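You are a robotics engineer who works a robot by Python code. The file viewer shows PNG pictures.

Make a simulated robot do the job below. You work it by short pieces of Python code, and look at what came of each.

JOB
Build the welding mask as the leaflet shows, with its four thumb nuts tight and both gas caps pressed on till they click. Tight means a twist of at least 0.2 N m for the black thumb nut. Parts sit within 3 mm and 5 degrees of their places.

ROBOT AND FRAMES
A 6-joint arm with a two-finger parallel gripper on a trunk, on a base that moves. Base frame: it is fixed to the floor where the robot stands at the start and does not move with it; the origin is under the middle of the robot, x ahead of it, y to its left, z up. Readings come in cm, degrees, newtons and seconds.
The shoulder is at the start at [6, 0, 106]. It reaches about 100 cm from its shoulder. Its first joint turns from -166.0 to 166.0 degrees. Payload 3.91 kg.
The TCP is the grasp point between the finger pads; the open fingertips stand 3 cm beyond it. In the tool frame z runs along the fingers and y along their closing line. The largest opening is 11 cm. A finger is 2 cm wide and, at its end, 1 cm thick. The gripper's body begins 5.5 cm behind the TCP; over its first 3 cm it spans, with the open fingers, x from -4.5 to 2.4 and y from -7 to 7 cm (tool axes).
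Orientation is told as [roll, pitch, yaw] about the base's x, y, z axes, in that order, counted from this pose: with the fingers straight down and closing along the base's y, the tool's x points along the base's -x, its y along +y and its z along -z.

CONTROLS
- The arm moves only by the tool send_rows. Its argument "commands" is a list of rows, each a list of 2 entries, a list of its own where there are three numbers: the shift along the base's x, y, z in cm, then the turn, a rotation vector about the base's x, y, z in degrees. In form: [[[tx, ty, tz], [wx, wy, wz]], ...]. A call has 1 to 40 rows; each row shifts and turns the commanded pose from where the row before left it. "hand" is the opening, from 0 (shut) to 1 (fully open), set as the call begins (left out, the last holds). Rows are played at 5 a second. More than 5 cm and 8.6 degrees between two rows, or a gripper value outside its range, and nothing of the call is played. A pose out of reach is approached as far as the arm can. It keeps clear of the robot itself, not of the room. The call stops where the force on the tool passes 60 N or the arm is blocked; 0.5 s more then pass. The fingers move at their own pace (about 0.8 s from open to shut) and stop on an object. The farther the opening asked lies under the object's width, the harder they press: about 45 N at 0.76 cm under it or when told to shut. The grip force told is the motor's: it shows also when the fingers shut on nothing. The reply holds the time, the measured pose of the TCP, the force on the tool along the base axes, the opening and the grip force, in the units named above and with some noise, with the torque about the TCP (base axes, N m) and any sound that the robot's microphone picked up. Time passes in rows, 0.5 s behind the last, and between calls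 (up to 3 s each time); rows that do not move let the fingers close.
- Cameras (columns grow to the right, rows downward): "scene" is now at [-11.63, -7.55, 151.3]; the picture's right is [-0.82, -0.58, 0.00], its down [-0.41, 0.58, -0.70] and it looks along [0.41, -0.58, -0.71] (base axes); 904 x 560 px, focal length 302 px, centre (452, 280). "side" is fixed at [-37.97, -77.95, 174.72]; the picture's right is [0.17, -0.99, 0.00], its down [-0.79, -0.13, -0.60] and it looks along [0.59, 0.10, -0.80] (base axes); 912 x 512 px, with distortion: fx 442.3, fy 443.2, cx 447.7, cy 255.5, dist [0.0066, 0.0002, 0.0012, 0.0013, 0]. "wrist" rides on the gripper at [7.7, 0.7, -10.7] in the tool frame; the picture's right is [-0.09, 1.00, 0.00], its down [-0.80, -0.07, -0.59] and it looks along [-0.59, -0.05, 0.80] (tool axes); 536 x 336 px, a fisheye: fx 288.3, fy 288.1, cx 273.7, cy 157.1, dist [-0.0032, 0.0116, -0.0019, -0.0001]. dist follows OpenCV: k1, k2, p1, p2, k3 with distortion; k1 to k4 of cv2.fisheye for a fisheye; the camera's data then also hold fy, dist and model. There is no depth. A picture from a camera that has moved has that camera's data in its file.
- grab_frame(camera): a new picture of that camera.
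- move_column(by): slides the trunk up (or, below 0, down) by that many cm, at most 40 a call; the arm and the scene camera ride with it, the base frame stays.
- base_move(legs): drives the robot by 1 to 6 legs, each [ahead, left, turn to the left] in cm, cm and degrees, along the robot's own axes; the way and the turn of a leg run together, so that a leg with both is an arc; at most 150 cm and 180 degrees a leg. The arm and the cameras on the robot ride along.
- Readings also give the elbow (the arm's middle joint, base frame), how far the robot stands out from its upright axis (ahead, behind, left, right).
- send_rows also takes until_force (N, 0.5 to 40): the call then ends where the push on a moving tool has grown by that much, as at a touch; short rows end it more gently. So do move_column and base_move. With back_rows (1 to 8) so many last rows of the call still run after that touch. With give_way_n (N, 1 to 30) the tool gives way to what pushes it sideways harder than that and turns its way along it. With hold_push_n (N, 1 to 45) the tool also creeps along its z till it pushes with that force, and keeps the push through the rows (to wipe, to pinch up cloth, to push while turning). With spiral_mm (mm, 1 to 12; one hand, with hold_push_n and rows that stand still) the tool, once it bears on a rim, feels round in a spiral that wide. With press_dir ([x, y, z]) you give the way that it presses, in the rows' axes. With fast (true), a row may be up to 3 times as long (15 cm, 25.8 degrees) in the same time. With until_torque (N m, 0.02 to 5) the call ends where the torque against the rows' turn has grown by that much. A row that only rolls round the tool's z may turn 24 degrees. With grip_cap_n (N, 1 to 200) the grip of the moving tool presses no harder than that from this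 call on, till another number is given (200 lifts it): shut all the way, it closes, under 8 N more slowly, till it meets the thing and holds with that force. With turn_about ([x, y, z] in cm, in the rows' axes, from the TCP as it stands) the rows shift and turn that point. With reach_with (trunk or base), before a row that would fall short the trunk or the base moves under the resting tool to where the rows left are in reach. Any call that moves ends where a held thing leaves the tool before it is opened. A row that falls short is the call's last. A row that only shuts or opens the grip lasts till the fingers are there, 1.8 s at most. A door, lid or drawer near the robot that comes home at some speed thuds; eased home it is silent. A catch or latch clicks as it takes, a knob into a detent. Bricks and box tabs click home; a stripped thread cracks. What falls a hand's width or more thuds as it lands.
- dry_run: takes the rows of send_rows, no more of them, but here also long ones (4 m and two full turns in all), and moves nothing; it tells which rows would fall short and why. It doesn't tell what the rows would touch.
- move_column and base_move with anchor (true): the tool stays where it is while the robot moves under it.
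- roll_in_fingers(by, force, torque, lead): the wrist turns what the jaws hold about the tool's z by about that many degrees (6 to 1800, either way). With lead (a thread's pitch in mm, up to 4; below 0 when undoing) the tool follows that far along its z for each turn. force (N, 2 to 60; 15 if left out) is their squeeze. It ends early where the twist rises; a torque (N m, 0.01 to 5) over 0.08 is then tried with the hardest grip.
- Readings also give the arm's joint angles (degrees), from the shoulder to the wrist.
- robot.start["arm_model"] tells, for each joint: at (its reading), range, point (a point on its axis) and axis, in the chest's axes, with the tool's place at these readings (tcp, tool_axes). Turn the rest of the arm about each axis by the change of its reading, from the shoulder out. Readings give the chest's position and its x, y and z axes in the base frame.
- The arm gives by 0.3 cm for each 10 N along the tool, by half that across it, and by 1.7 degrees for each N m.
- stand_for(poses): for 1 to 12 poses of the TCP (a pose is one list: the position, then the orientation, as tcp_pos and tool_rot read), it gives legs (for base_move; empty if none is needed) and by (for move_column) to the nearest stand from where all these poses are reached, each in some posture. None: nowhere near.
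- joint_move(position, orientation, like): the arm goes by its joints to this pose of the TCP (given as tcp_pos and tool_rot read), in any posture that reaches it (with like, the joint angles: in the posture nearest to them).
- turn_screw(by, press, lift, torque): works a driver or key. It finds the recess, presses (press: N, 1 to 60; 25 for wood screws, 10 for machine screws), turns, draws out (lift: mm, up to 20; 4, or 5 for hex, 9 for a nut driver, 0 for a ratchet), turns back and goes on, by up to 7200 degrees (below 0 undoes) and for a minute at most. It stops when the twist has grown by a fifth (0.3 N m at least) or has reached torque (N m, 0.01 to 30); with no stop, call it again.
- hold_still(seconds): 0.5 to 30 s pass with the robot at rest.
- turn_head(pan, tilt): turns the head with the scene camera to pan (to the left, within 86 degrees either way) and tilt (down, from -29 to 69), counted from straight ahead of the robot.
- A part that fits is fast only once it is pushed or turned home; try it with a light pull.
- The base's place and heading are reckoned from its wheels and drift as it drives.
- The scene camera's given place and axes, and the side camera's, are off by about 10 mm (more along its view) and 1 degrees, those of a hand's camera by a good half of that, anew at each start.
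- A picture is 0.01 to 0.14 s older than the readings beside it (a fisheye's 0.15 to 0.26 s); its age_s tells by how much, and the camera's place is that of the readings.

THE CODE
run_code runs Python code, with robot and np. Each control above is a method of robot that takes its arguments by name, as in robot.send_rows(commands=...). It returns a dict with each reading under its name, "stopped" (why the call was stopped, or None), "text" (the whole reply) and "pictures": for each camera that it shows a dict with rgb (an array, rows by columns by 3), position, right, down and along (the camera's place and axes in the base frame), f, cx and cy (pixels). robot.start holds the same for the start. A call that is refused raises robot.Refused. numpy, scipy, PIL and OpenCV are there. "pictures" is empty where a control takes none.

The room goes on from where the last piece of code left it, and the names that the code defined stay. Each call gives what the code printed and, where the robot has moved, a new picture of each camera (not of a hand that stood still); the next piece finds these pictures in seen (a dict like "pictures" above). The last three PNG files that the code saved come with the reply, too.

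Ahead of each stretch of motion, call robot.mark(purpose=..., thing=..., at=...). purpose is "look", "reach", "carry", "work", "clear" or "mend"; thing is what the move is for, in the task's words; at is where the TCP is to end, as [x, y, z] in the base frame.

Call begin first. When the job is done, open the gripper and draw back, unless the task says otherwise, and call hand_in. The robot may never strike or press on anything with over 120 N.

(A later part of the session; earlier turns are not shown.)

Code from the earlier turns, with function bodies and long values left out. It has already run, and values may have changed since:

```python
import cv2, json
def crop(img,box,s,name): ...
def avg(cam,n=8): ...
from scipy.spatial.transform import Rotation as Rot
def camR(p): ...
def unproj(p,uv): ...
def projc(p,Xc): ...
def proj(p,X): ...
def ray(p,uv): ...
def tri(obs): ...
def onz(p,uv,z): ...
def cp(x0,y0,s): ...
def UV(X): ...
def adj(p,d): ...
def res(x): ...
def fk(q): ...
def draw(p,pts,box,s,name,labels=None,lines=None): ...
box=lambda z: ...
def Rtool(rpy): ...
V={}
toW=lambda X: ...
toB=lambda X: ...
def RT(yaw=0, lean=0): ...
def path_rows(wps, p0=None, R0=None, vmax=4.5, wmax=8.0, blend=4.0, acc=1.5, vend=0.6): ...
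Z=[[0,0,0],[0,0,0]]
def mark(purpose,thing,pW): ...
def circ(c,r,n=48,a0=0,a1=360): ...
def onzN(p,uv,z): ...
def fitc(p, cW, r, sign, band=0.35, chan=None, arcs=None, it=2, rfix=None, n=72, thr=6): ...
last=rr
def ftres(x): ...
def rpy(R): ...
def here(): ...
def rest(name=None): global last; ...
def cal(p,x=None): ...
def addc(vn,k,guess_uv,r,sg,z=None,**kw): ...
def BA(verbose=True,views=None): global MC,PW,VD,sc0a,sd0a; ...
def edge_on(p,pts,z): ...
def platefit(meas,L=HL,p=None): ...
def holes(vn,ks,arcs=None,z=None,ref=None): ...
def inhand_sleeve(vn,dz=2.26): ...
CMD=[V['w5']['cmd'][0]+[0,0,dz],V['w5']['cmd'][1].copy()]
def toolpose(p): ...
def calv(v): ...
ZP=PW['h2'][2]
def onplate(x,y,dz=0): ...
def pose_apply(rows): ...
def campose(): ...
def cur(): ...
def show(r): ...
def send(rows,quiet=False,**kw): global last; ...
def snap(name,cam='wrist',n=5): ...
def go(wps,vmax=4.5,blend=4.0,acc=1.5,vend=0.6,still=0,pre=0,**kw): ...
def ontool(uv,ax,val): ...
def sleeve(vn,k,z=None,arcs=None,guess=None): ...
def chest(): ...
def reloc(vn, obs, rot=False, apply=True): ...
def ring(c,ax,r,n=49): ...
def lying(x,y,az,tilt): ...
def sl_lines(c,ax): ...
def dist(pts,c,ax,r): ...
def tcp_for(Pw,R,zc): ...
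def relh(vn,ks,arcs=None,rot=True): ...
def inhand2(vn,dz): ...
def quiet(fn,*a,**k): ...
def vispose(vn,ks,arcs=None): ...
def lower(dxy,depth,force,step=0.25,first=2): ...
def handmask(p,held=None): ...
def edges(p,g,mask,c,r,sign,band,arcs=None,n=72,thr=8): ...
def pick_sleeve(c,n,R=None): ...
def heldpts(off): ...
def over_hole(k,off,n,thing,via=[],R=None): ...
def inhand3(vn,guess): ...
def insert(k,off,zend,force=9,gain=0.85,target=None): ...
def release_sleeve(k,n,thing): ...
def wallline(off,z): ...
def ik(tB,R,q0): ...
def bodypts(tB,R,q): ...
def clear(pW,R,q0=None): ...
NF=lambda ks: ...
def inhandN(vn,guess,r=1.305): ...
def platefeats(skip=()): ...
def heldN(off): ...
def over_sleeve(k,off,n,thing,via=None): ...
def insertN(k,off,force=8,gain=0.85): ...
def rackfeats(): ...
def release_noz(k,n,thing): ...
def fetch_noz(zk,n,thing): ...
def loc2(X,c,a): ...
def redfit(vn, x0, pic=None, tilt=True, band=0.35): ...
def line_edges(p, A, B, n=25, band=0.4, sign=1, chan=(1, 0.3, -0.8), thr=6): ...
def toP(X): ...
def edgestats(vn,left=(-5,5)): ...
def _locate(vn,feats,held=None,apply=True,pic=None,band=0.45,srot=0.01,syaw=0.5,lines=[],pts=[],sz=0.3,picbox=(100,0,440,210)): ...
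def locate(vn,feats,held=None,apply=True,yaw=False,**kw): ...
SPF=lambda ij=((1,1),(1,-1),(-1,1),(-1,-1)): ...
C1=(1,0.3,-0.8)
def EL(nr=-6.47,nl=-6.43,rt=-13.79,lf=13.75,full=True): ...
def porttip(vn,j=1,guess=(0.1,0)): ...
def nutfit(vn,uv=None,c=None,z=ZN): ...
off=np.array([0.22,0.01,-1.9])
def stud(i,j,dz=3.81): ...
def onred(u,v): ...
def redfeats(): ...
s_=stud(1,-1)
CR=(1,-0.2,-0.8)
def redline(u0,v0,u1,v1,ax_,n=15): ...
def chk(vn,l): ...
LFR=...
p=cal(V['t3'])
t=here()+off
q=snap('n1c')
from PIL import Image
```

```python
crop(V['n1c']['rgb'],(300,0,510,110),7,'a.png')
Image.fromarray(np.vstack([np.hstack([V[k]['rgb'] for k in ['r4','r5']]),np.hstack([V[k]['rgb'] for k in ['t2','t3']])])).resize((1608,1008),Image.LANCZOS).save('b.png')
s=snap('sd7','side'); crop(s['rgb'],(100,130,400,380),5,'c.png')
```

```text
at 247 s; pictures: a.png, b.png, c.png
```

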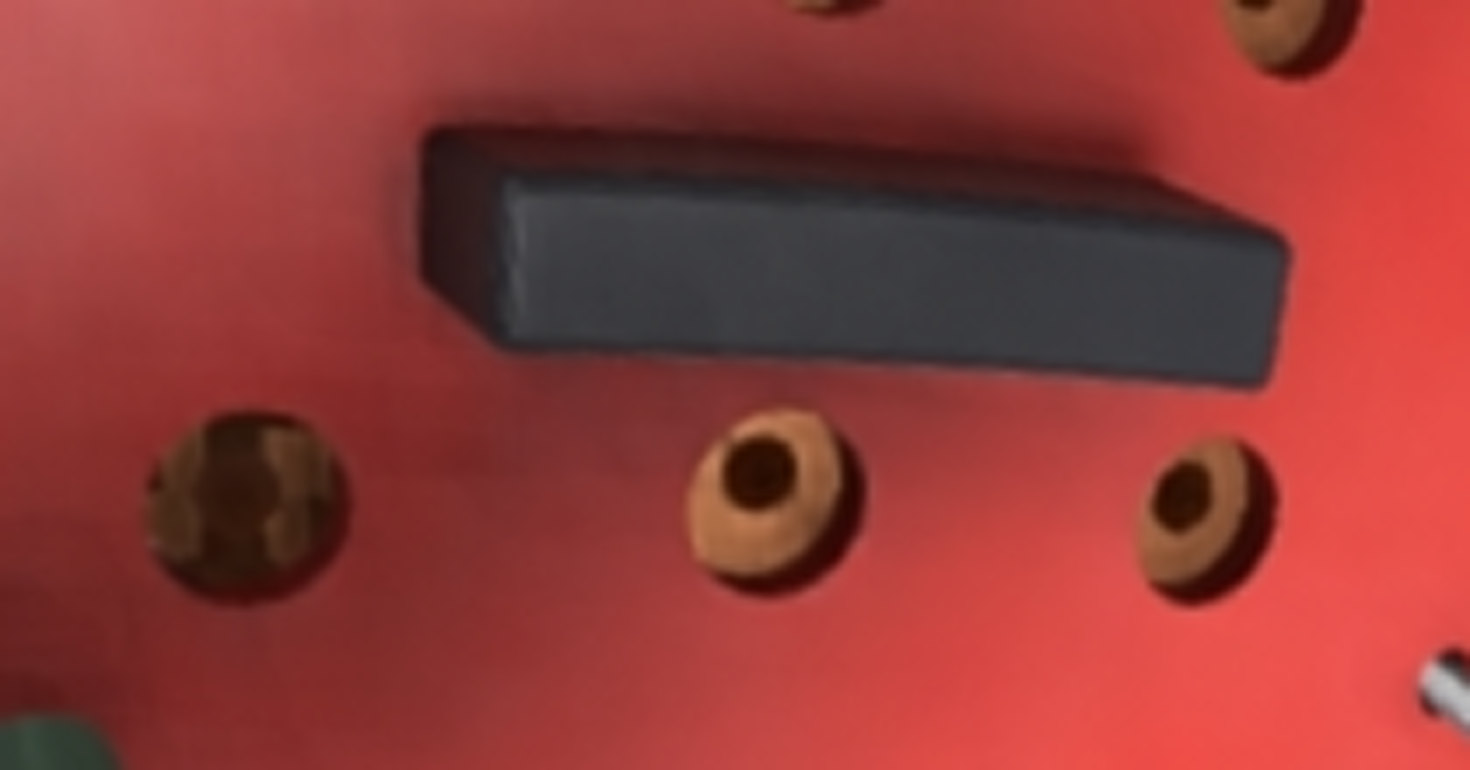

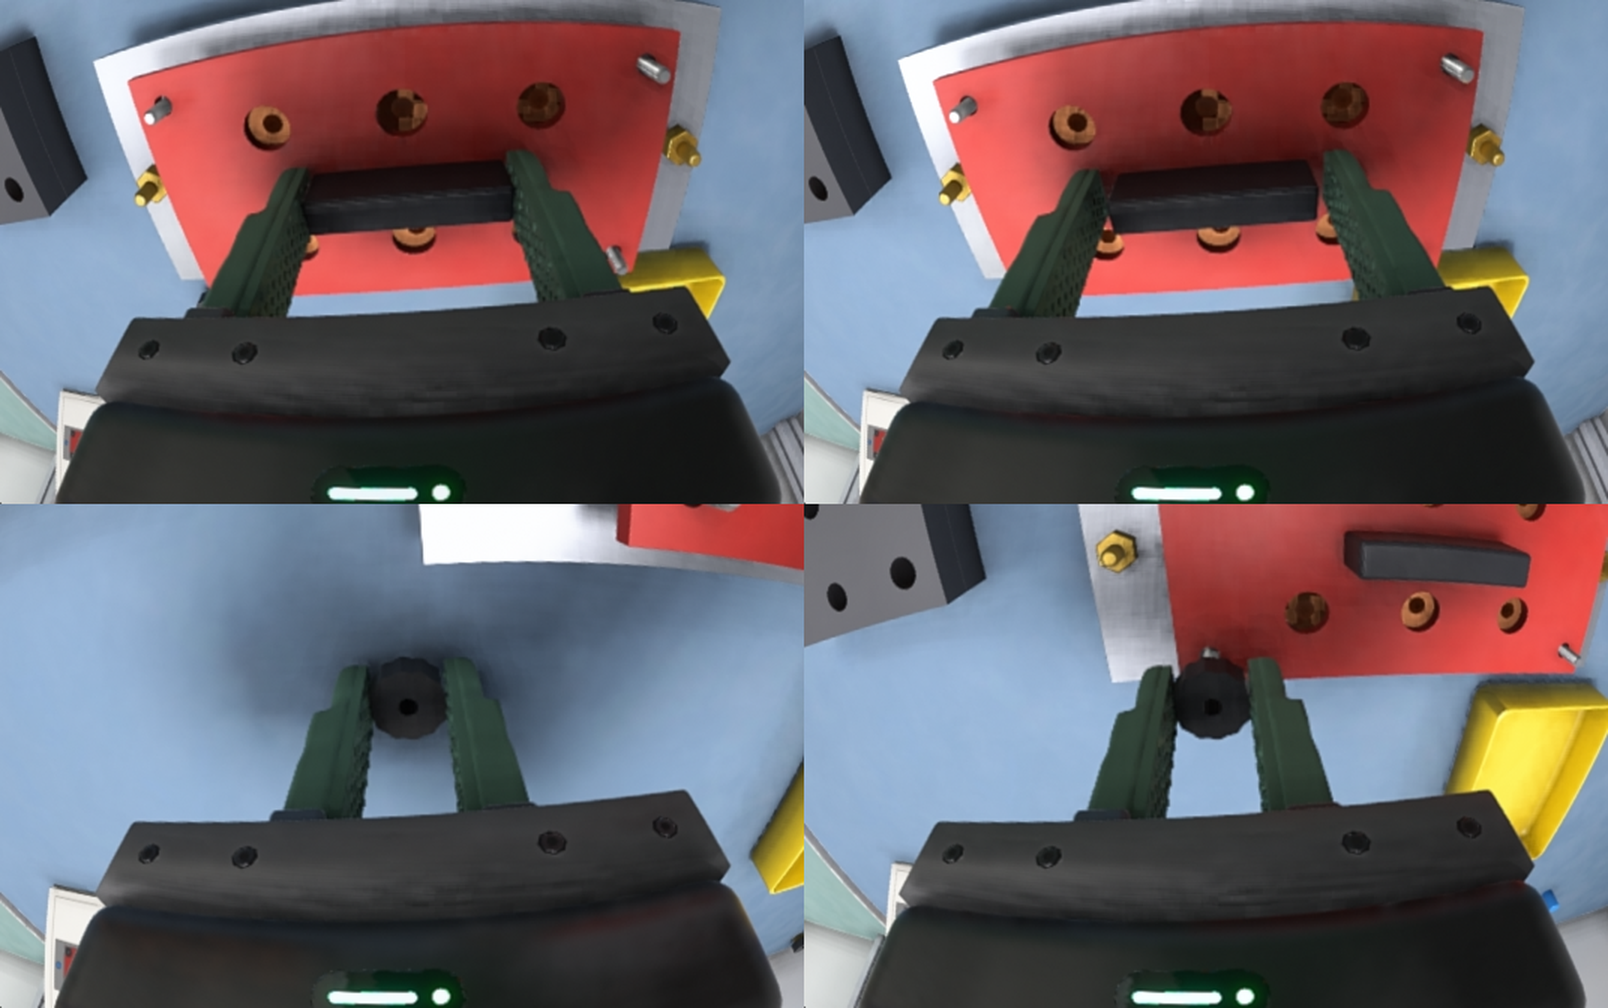

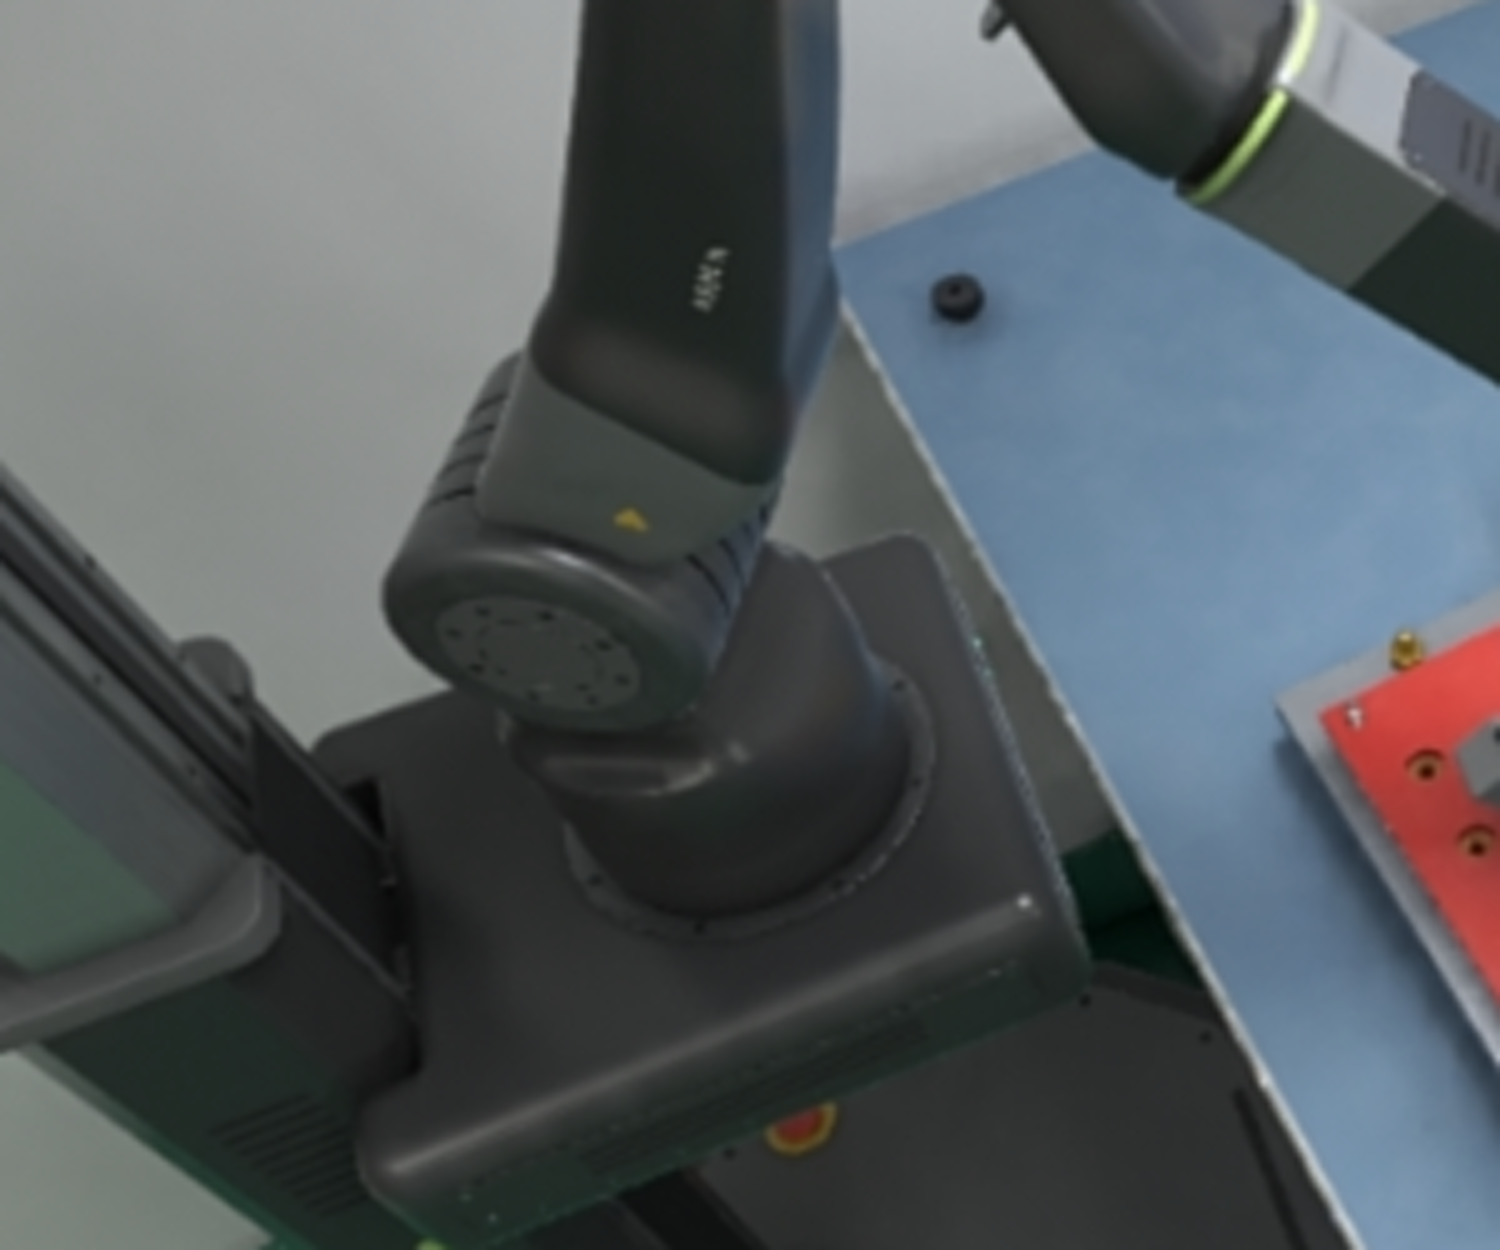

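```python
p=here()
tgt=p+np.array([-0.31,-0.085,0])
mark('carry','thumb nut 1',tgt+[0,0,-0.6])
rows=[[toB(np.array([-0.16,-0.045,-0.05])).tolist(),[0,0,0]],[toB(np.array([-0.15,-0.04,-0.1])).tolist(),[0,0,0]]]+[[[0,0,-0.1],[0,0,0]]]*9
r=send(rows,until_force=3)
print(r['stopped'])
rest('t4'); show(last)
crop(V['t4']['rgb'],(180,60,360,180),8,'a.png')
```

```text
t 249.5 cmd [ 60.68 -34.49  95.01] [0.   0.   5.38] cam-cmd [-0.39  0.05  0.21] read-cmd [-0.23 -0.1   0.18] F [0.44 0.42 0.4 ] M [ 0.03 -0.03  0.  ] gap 2.52 grip 26.5 q [29.3, 36.3, 0.0, 95.9, -0.1, 47.8, -35.6] trunk 6.5 ["stopped in row 8: the force on the tool changed by as much as was asked; the commanded pose now lies on the row's line, as far along as the tool got"]
stopped in row 8: the force on the tool changed by as much as was asked; the commanded pose now lies on the row's line, as far along as the tool got
t 250.0 cmd [ 60.68 -34.49  95.01] [0.   0.   5.38] cam-cmd [-0.39  0.05  0.21] read-cmd [-0.23 -0.1   0.18] F [0.25 0.68 0.  ] M [-0.01 -0.02 -0.01] gap 2.52 grip 26.1 q [29.3, 36.3, 0.0, 95.9, -0.1, 47.8, -35.6] trunk 6.5 ['mean force: [0.57, -0.08, -0.05]']
at 250 s; pictures: scene, wrist, side, a.png
```

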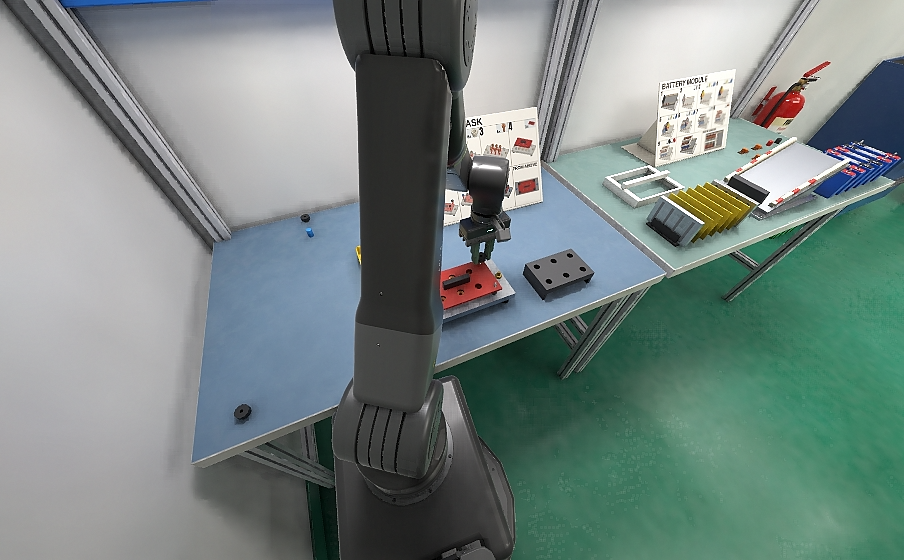

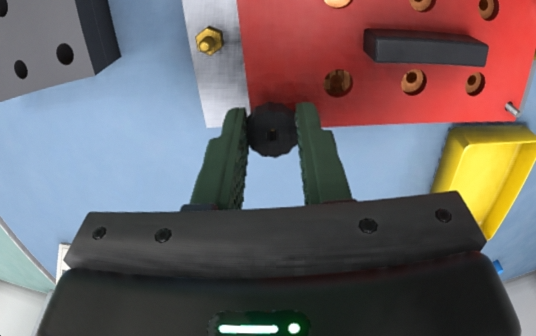

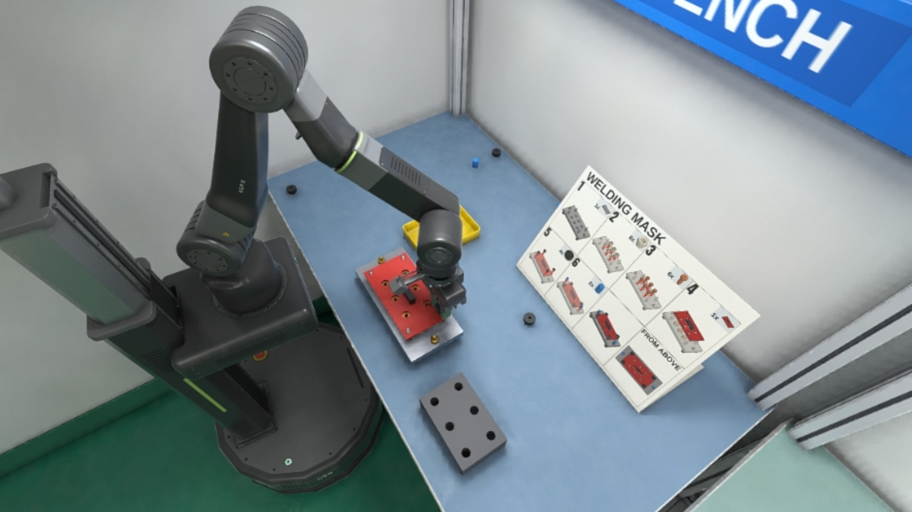

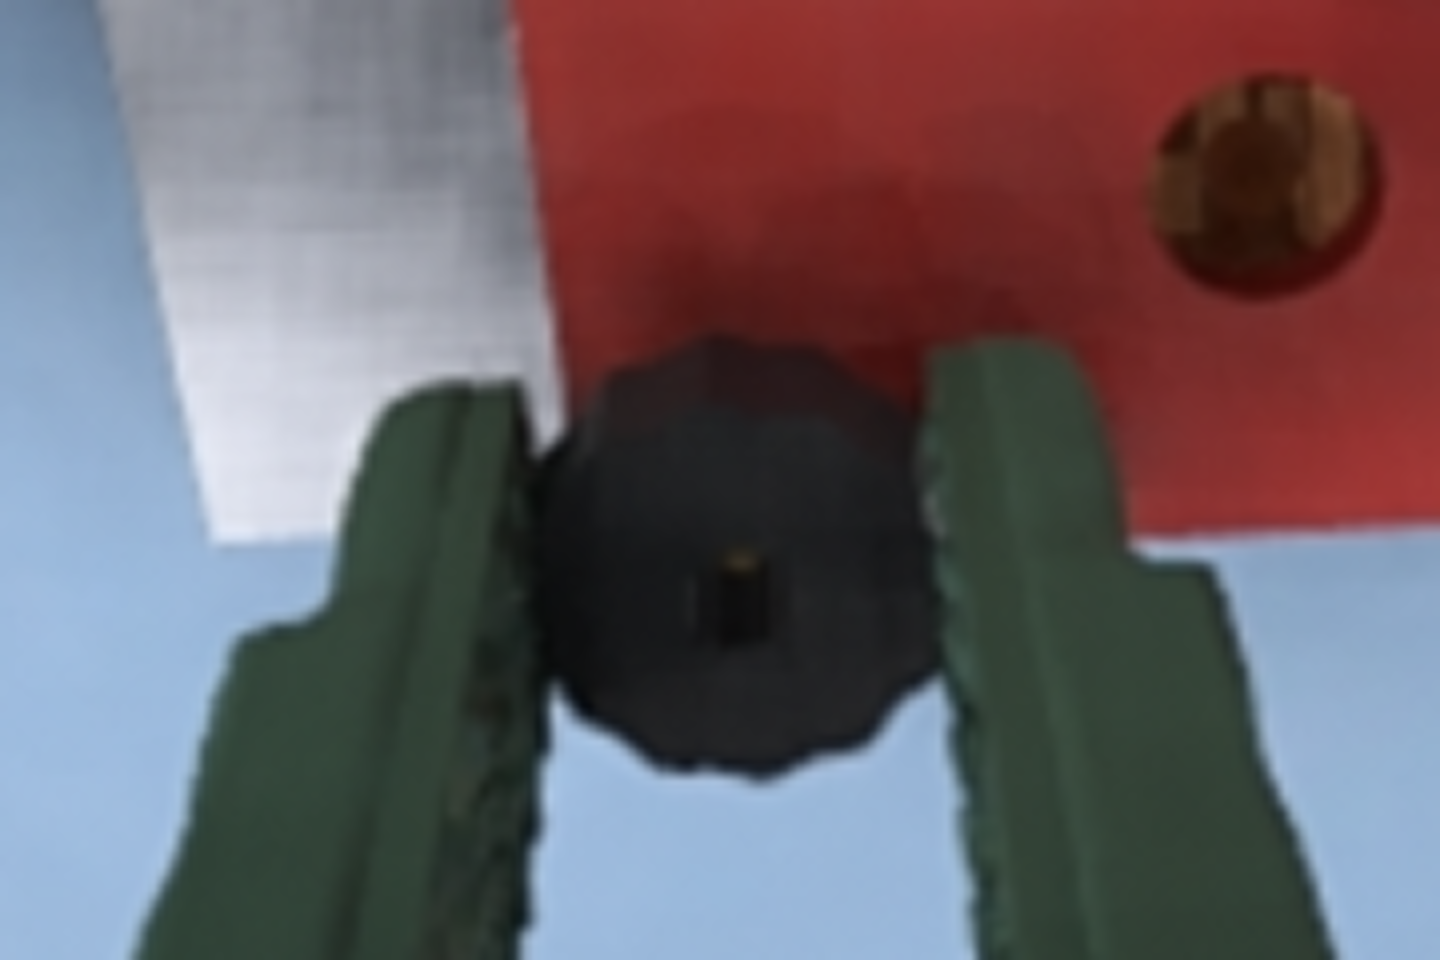

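```python
print(LFR)
x=locate('t4',redfeats(),lines=LFR,pic='a.png',picbox=(150,0,530,170))
print(here(), 'nut centre', here()+off, 'stud', stud(1,-1))
nutfit('t4',c=here()+off)
```

```text
[((np.float64(5.464691868085213), np.float64(-5.575212141096432), np.float64(2.6500000000000057)), (np.float64(5.464691868085213), np.float64(-1.0752584733264732), np.float64(2.6500000000000057)), 0, (1, -0.2, -0.8), 0.45, 15), ((np.float64(5.438599285318457), np.float64(-1.0752584733264732), np.float64(2.6500000000000057)), (np.float64(5.438599285318457), np.float64(5.92466945431568), np.float64(2.6500000000000057)), 0, (1, -0.2, -0.8), 0.45, 15), ((np.float64(-1.4546061511115673), np.float64(-10.095359199007618), np.float64(2.6500000000000057)), (np.float64(3.545342368632829), np.float64(-10.095359199007618), np.float64(2.6500000000000057)), 1, (1, -0.2, -0.8), 0.45, 15), ((-0.5, -13.757, 0), (6, -13.757, 0), 1, (1, 0.3, -0.8), 0.45, 20), ((6.45, -13.4, 0), (6.45, -12.3, 0), 0, (1, 0.3, -0.8), 0.45, 10)]
  locate [-0.2  -0.06  0.07] [0.   0.   0.45] n [16, 28, 45, 72, 69, 72, 15, 15, 15, 20, 9] med 0.013
[ 60.47 -34.55  95.08] nut centre [ 60.69 -34.54  93.18] stud [ 60.9  -34.49  91.42]
  nut [ 60.73 -34.54  93.18] hole r 0.280 rms 0.015 n 72 rim 1.317 (1.27..1.39)
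at 250 s; pictures: a.png
```

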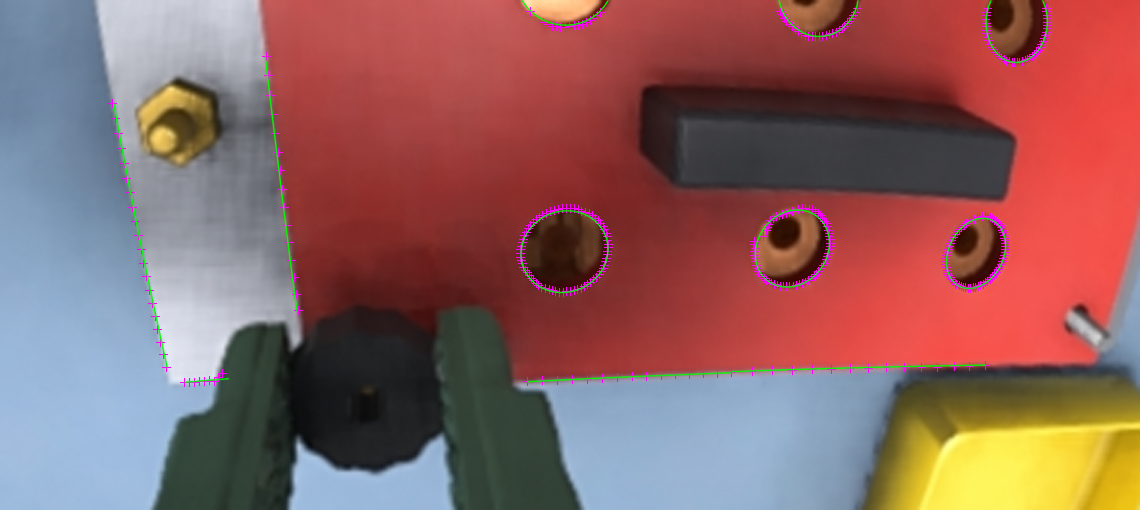

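```python
mark('carry','thumb nut 1',here()+[0.15,0.04,-0.3])
rows=[[toB(np.array([0.14,0.04,0.0])).tolist(),[0,0,0]],Z]+[[[0,0,-0.08],[0,0,0]]]*10
r=send(rows,until_force=4)
rest('t5'); show(last)
x=locate('t5',redfeats(),lines=LFR)
print(here(), 'nut centre', here()+off, 'stud', stud(1,-1))
nutfit('t5',c=here()+off)
crop(V['t5']['rgb'],(180,60,360,180),8,'a.png')
```

```text
t 252.9 cmd [ 60.61 -34.51  94.37] [0.   0.   5.38] cam-cmd [-0.03  0.13  0.17] read-cmd [-0.09  0.12  0.09] F [ 0.11 -0.7   0.  ] M [-0.11  0.04  0.01] gap 2.48 grip 26.3 q [29.0, 37.1, 0.0, 96.0, -0.4, 46.8, -35.2] trunk 6.5 ["stopped in row 12: the force on the tool changed by as much as was asked; the commanded pose now lies on the row's line, as far along as the tool got"]
t 253.4 cmd [ 60.61 -34.51  94.37] [0.   0.   5.38] cam-cmd [-0.02  0.13  0.17] read-cmd [-0.09  0.12  0.09] F [-0.75 -1.69  1.  ] M [-0.1   0.08  0.02] gap 2.48 grip 25.9 q [29.0, 37.1, 0.0, 96.0, -0.4, 46.8, -35.1] trunk 6.5 ['mean force: [-1.97, -0.18, -0.18]']
  locate [ 0.05  0.01 -0.03] [-0.   0.   0.5] n [12, 25, 43, 72, 69, 72, 15, 15, 15, 20, 9] med 0.013
[ 60.66 -34.5   94.35] nut centre [ 60.88 -34.49  92.45] stud [ 60.9  -34.49  91.42]
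  nut [ 60.94 -34.5   92.45] hole r 0.255 rms 0.024 n 72 rim 1.284 (1.24..1.36)
at 253 s; pictures: scene, wrist, side, a.png
```

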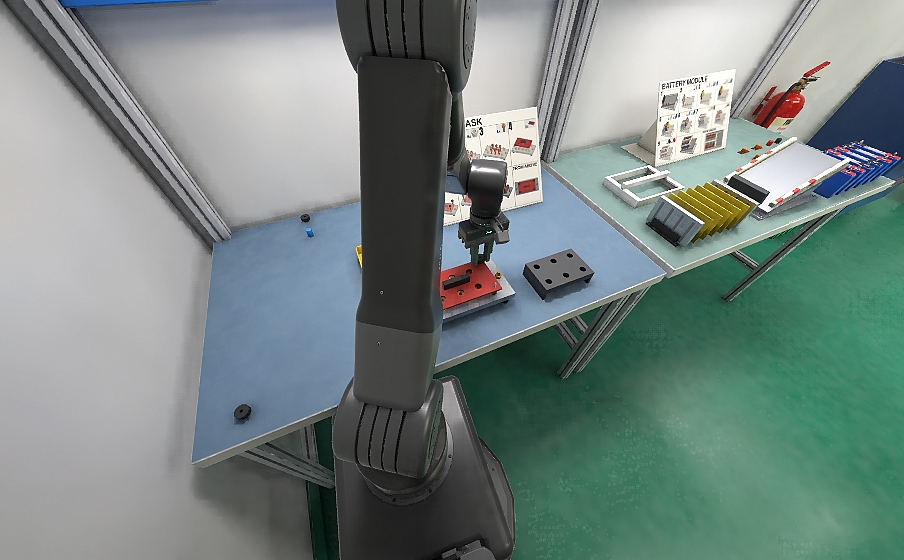

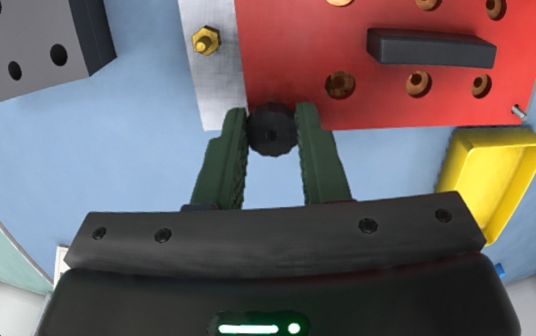

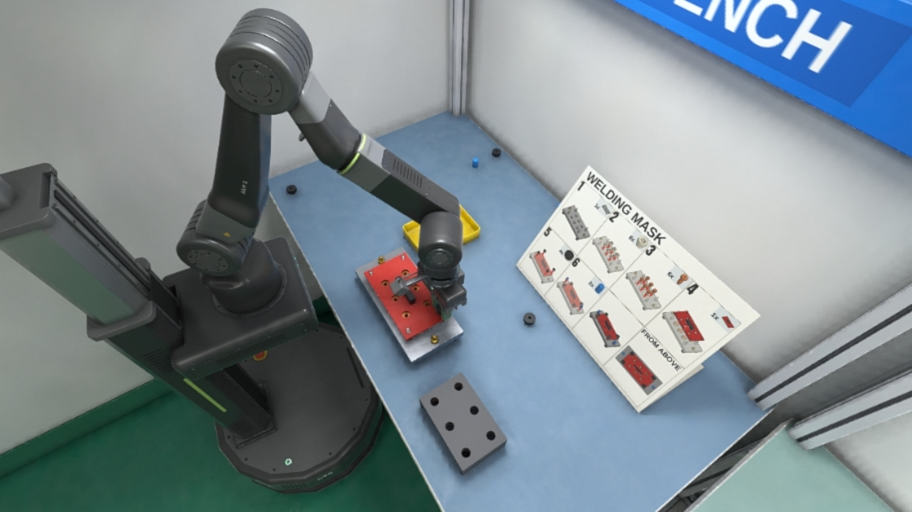

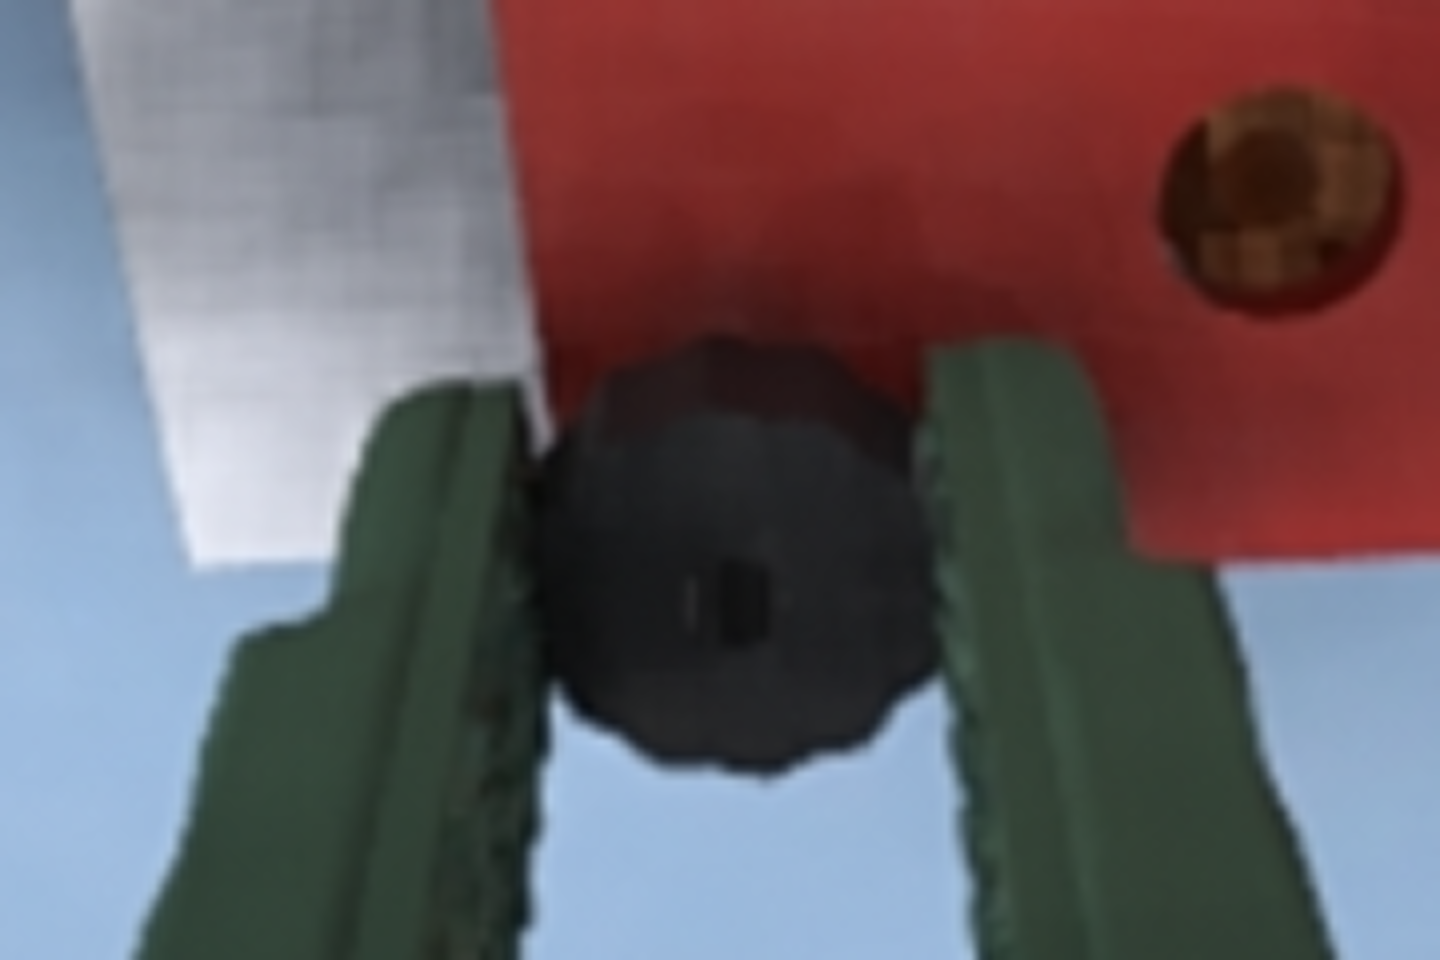

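```python
mark('work','thumb nut 1',here()+[0,0,-0.4])
z0=campose()[0][2]; z0r=last['tcp_pos'][2]
rows=[Z]*3+[[[0,0,0],[0,0,-a]] for a in (8,16,20,20,20,16,8)]+[Z]
r=send(rows,hold_push_n=4,until_torque=0.25)
print(r['text'])
print(campose()[0][2]-z0,last['tcp_pos'][2]-z0r)
```

```text
t 255.8 cmd [ 60.76 -34.46  94.41] [   0.      0.   -102.62] cam-cmd [-0.05  0.17  0.21] read-cmd [-0.15  0.06  0.1 ] F [1.77 1.55 4.6 ] M [ 0.03 -0.02  0.03] gap 2.48 grip 26.5 q [29.1, 37.2, 0.0, 95.9, -0.1, 46.9, 73.0] trunk 6.5 []
time: 255.8
tcp_pos: [8.28, -69.2, 94.51]
tool_rot: [0.0, 0.0, -156.2]
ft_force: [2.3, -0.5, 4.6]
moment: [0.0, -0.04, 0.03]
finger_gap: 2.48
grip_force: 26.5
joint angles: [29.1, 37.2, 0.0, 95.9, -0.1, 46.9, 73.0]
elbow: [11.88, -45.74, 143.13]
joints allow a turn about the tool's z of: [100.0, -240.0]
trunk travel left (down, up): [-47.5, 6.5]
robot x, y, heading: [5.91, -18.98, -54.3]
stands out: [51.2, 28.0, 28.0, 32.4]
chest position: [6.03, -19.03, 105.83]
chest axes: [[0.5855, -0.8106, -0.001], [0.8106, 0.5855, 0.0006], [0.0001, -0.0011, 1.0]]
head pan, tilt: [-18.1, 50.0]
0.07704050302362475 0.05000000000001137
at 256 s; pictures: scene, wrist, side
```

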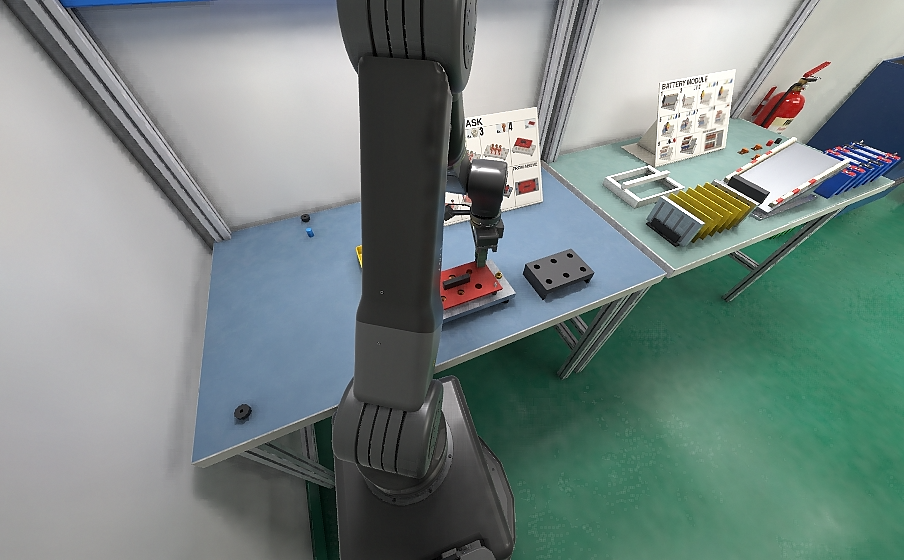

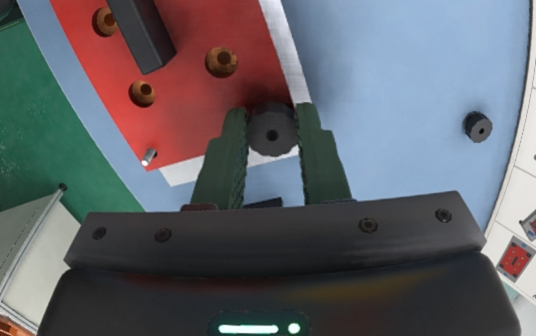

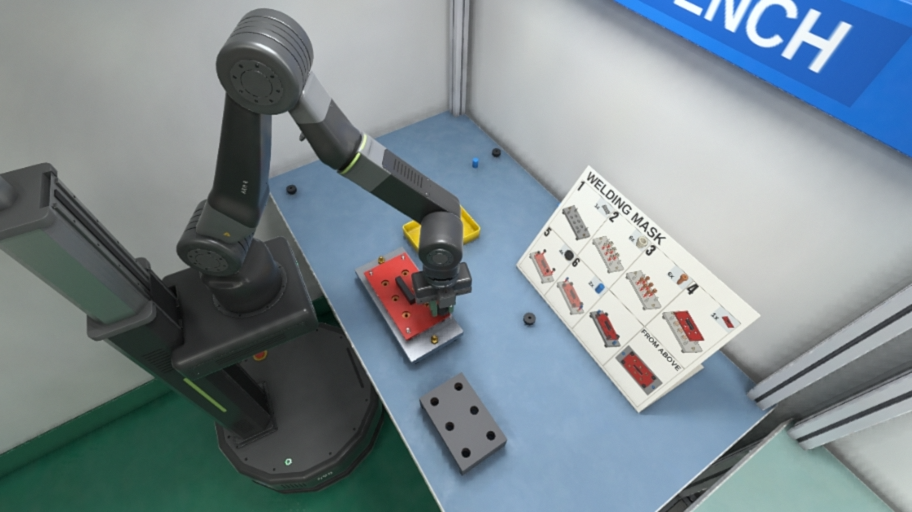

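```python
snap('t6')
def roll(by,torque=0.3,lead=1.0,force=15):
    global last
    b0=(campose()[0]+np.array(last['tcp_pos']))/2
    last=robot.roll_in_fingers(by=by,force=force,torque=torque,lead=lead)
    t2,R2=campose(); d=(t2+np.array(last['tcp_pos']))/2-b0
    CMD[0]=CMD[0]+d; CMD[1]=Rot.from_euler('z',last['tool_rot'][2],degrees=True).as_matrix()@np.diag([-1,1,-1.])
    print('moved',toW(d),'rot',last['tool_rot']); show(last); return last
r=roll(720)
print(r['text'])
snap('t7')
Image.fromarray(np.hstack([cv2.resize(V[k]['rgb'][60:180,210:340],None,fx=6,fy=6,interpolation=cv2.INTER_CUBIC) for k in ['t6','t7']])).save('a.png')
```

```text
moved [-0.03 -0.12 -0.16] rot [-0.6, -0.1, -156.2]
t 302.7 cmd [ 60.73 -34.58  94.25] [   0.     0.  -102.6] cam-cmd [-0.17  0.19  0.18] read-cmd [-0.03  0.04  0.13] F [-0.09  1.06  0.4 ] M [0.   0.   0.01] gap 3.94 grip 0.0 q [29.0, 37.5, 0.0, 95.6, -0.3, 47.3, 73.1] trunk 6.5 ['mean force: [0.44, 0.05, -0.45]', 'fingers rolled: 720.0', 'strokes: 5']
time: 302.7
tcp_pos: [8.22, -69.35, 94.38]
tool_rot: [-0.6, -0.1, -156.2]
ft_force: [0.8, 0.7, 0.4]
mean force: [0.44, 0.05, -0.45]
moment: [0.0, 0.0, 0.01]
finger_gap: 3.94
grip_force: 0.0
joint angles: [29.0, 37.5, 0.0, 95.6, -0.3, 47.3, 73.1]
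elbow: [12.17, -45.93, 143.25]
trunk travel left (down, up): [-47.5, 6.5]
robot x, y, heading: [5.91, -18.98, -54.3]
stands out: [51.4, 28.0, 28.0, 32.5]
chest position: [5.99, -19.04, 105.83]
chest axes: [[0.5855, -0.8107, -0.0009], [0.8107, 0.5855, 0.0009], [-0.0002, -0.0012, 1.0]]
head pan, tilt: [-18.1, 50.0]
fingers rolled: 720.0
strokes: 5
at 303 s; pictures: scene, wrist, side, a.png
```

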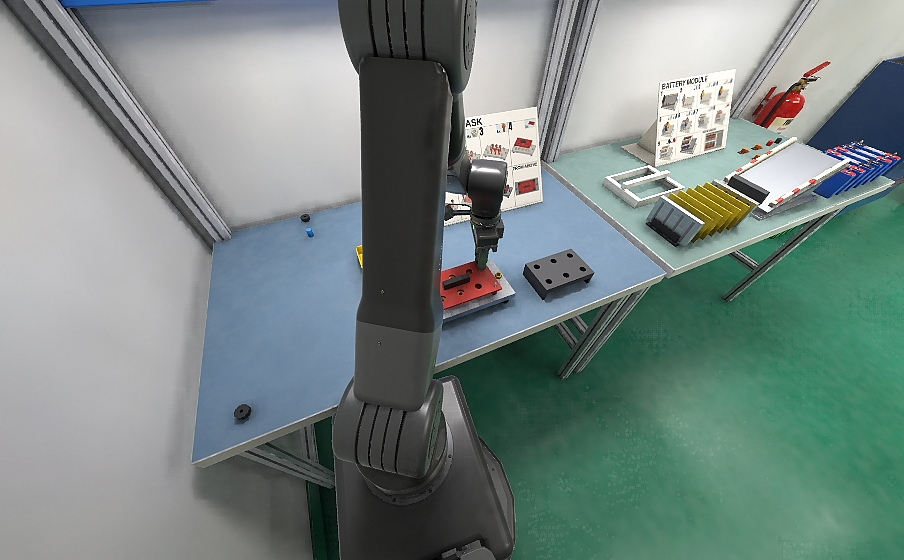

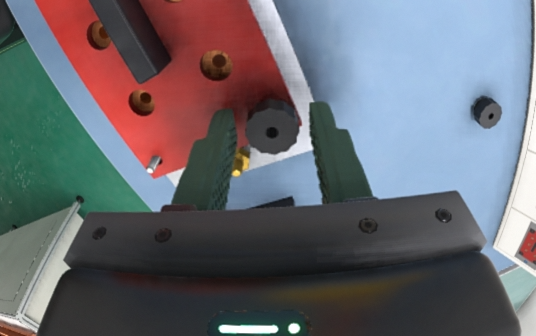

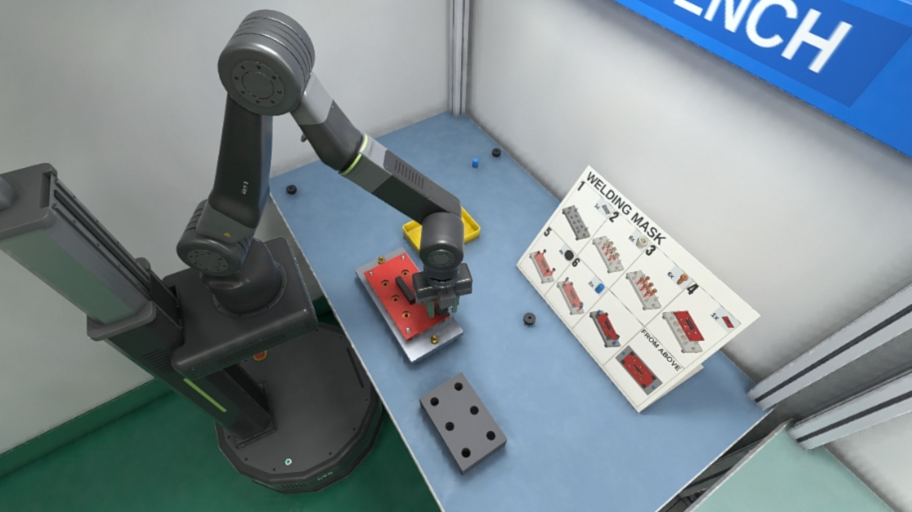

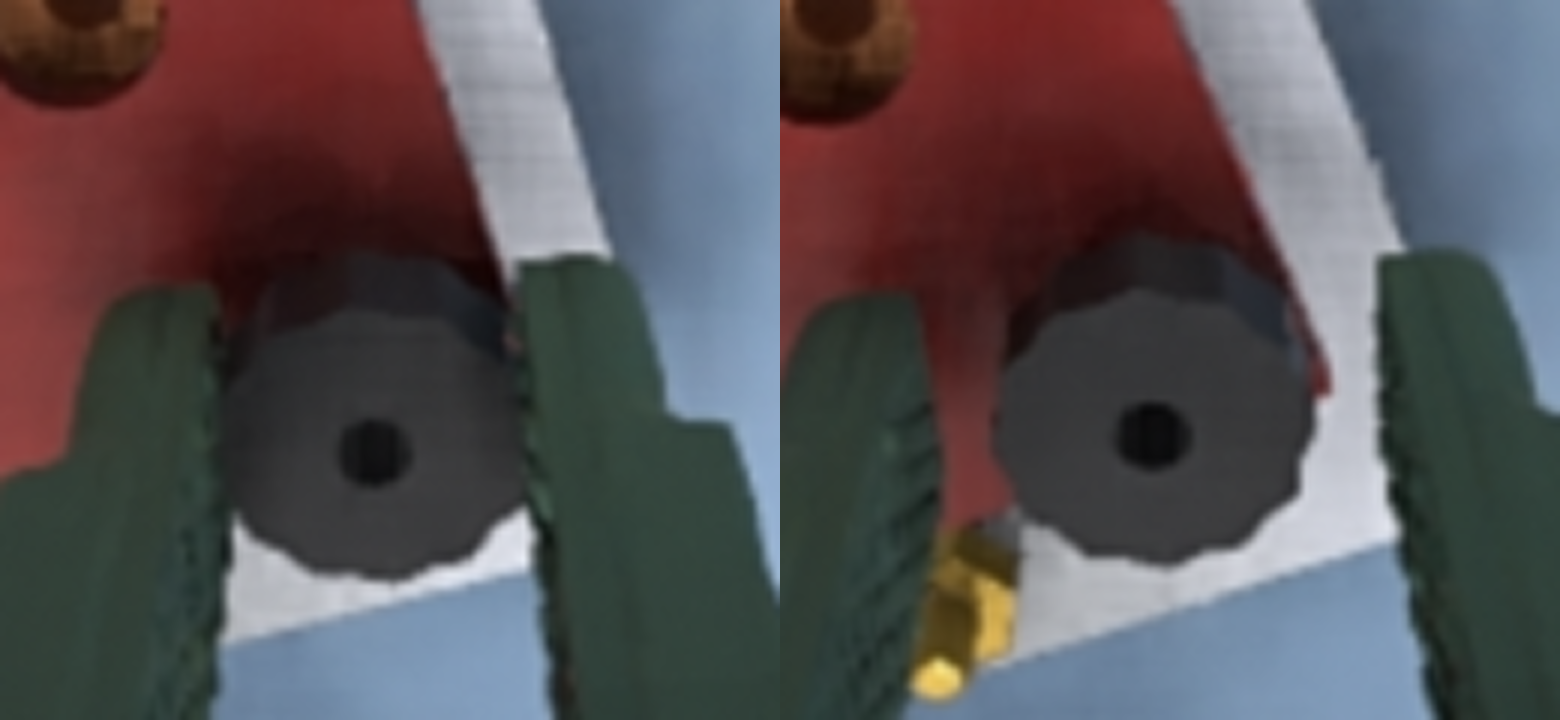

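```python
rest('t8')
def nutheight(vn,S,z0=92.3):
    p=cal(V[vn]); f=fitc(p,np.array([S[0],S[1],z0]),0.3,-1,band=0.25,it=3,thr=4)
    uv=f['uv']; best=min(np.arange(91,94,0.01),key=lambda z:np.linalg.norm(proj(p,toB(np.array([S[0],S[1],z])))[0]-uv))
    return best,uv,proj(p,toB(np.array([S[0],S[1],best])))[0]-uv,f['r']
for vn in ['t5','t6','t8']:
    x=locate(vn,redfeats(),lines=LFR,apply=False) if False else None
c0=(CMD[0].copy(),CMD[1].copy())
print(here(),rpy(CMD[1]))
draw(cal(V['t8']),[toB(stud(1,-1)),toB(stud(-1,-1))],(60,0,400,210),4,'a.png',lines=[toB(circ(f[0],f[1])) for f in redfeats()])
```

```text
[ 60.73 -34.58  94.25] [   0.     0.  -102.6]
at 303 s; pictures: scene, wrist, side, a.png
```

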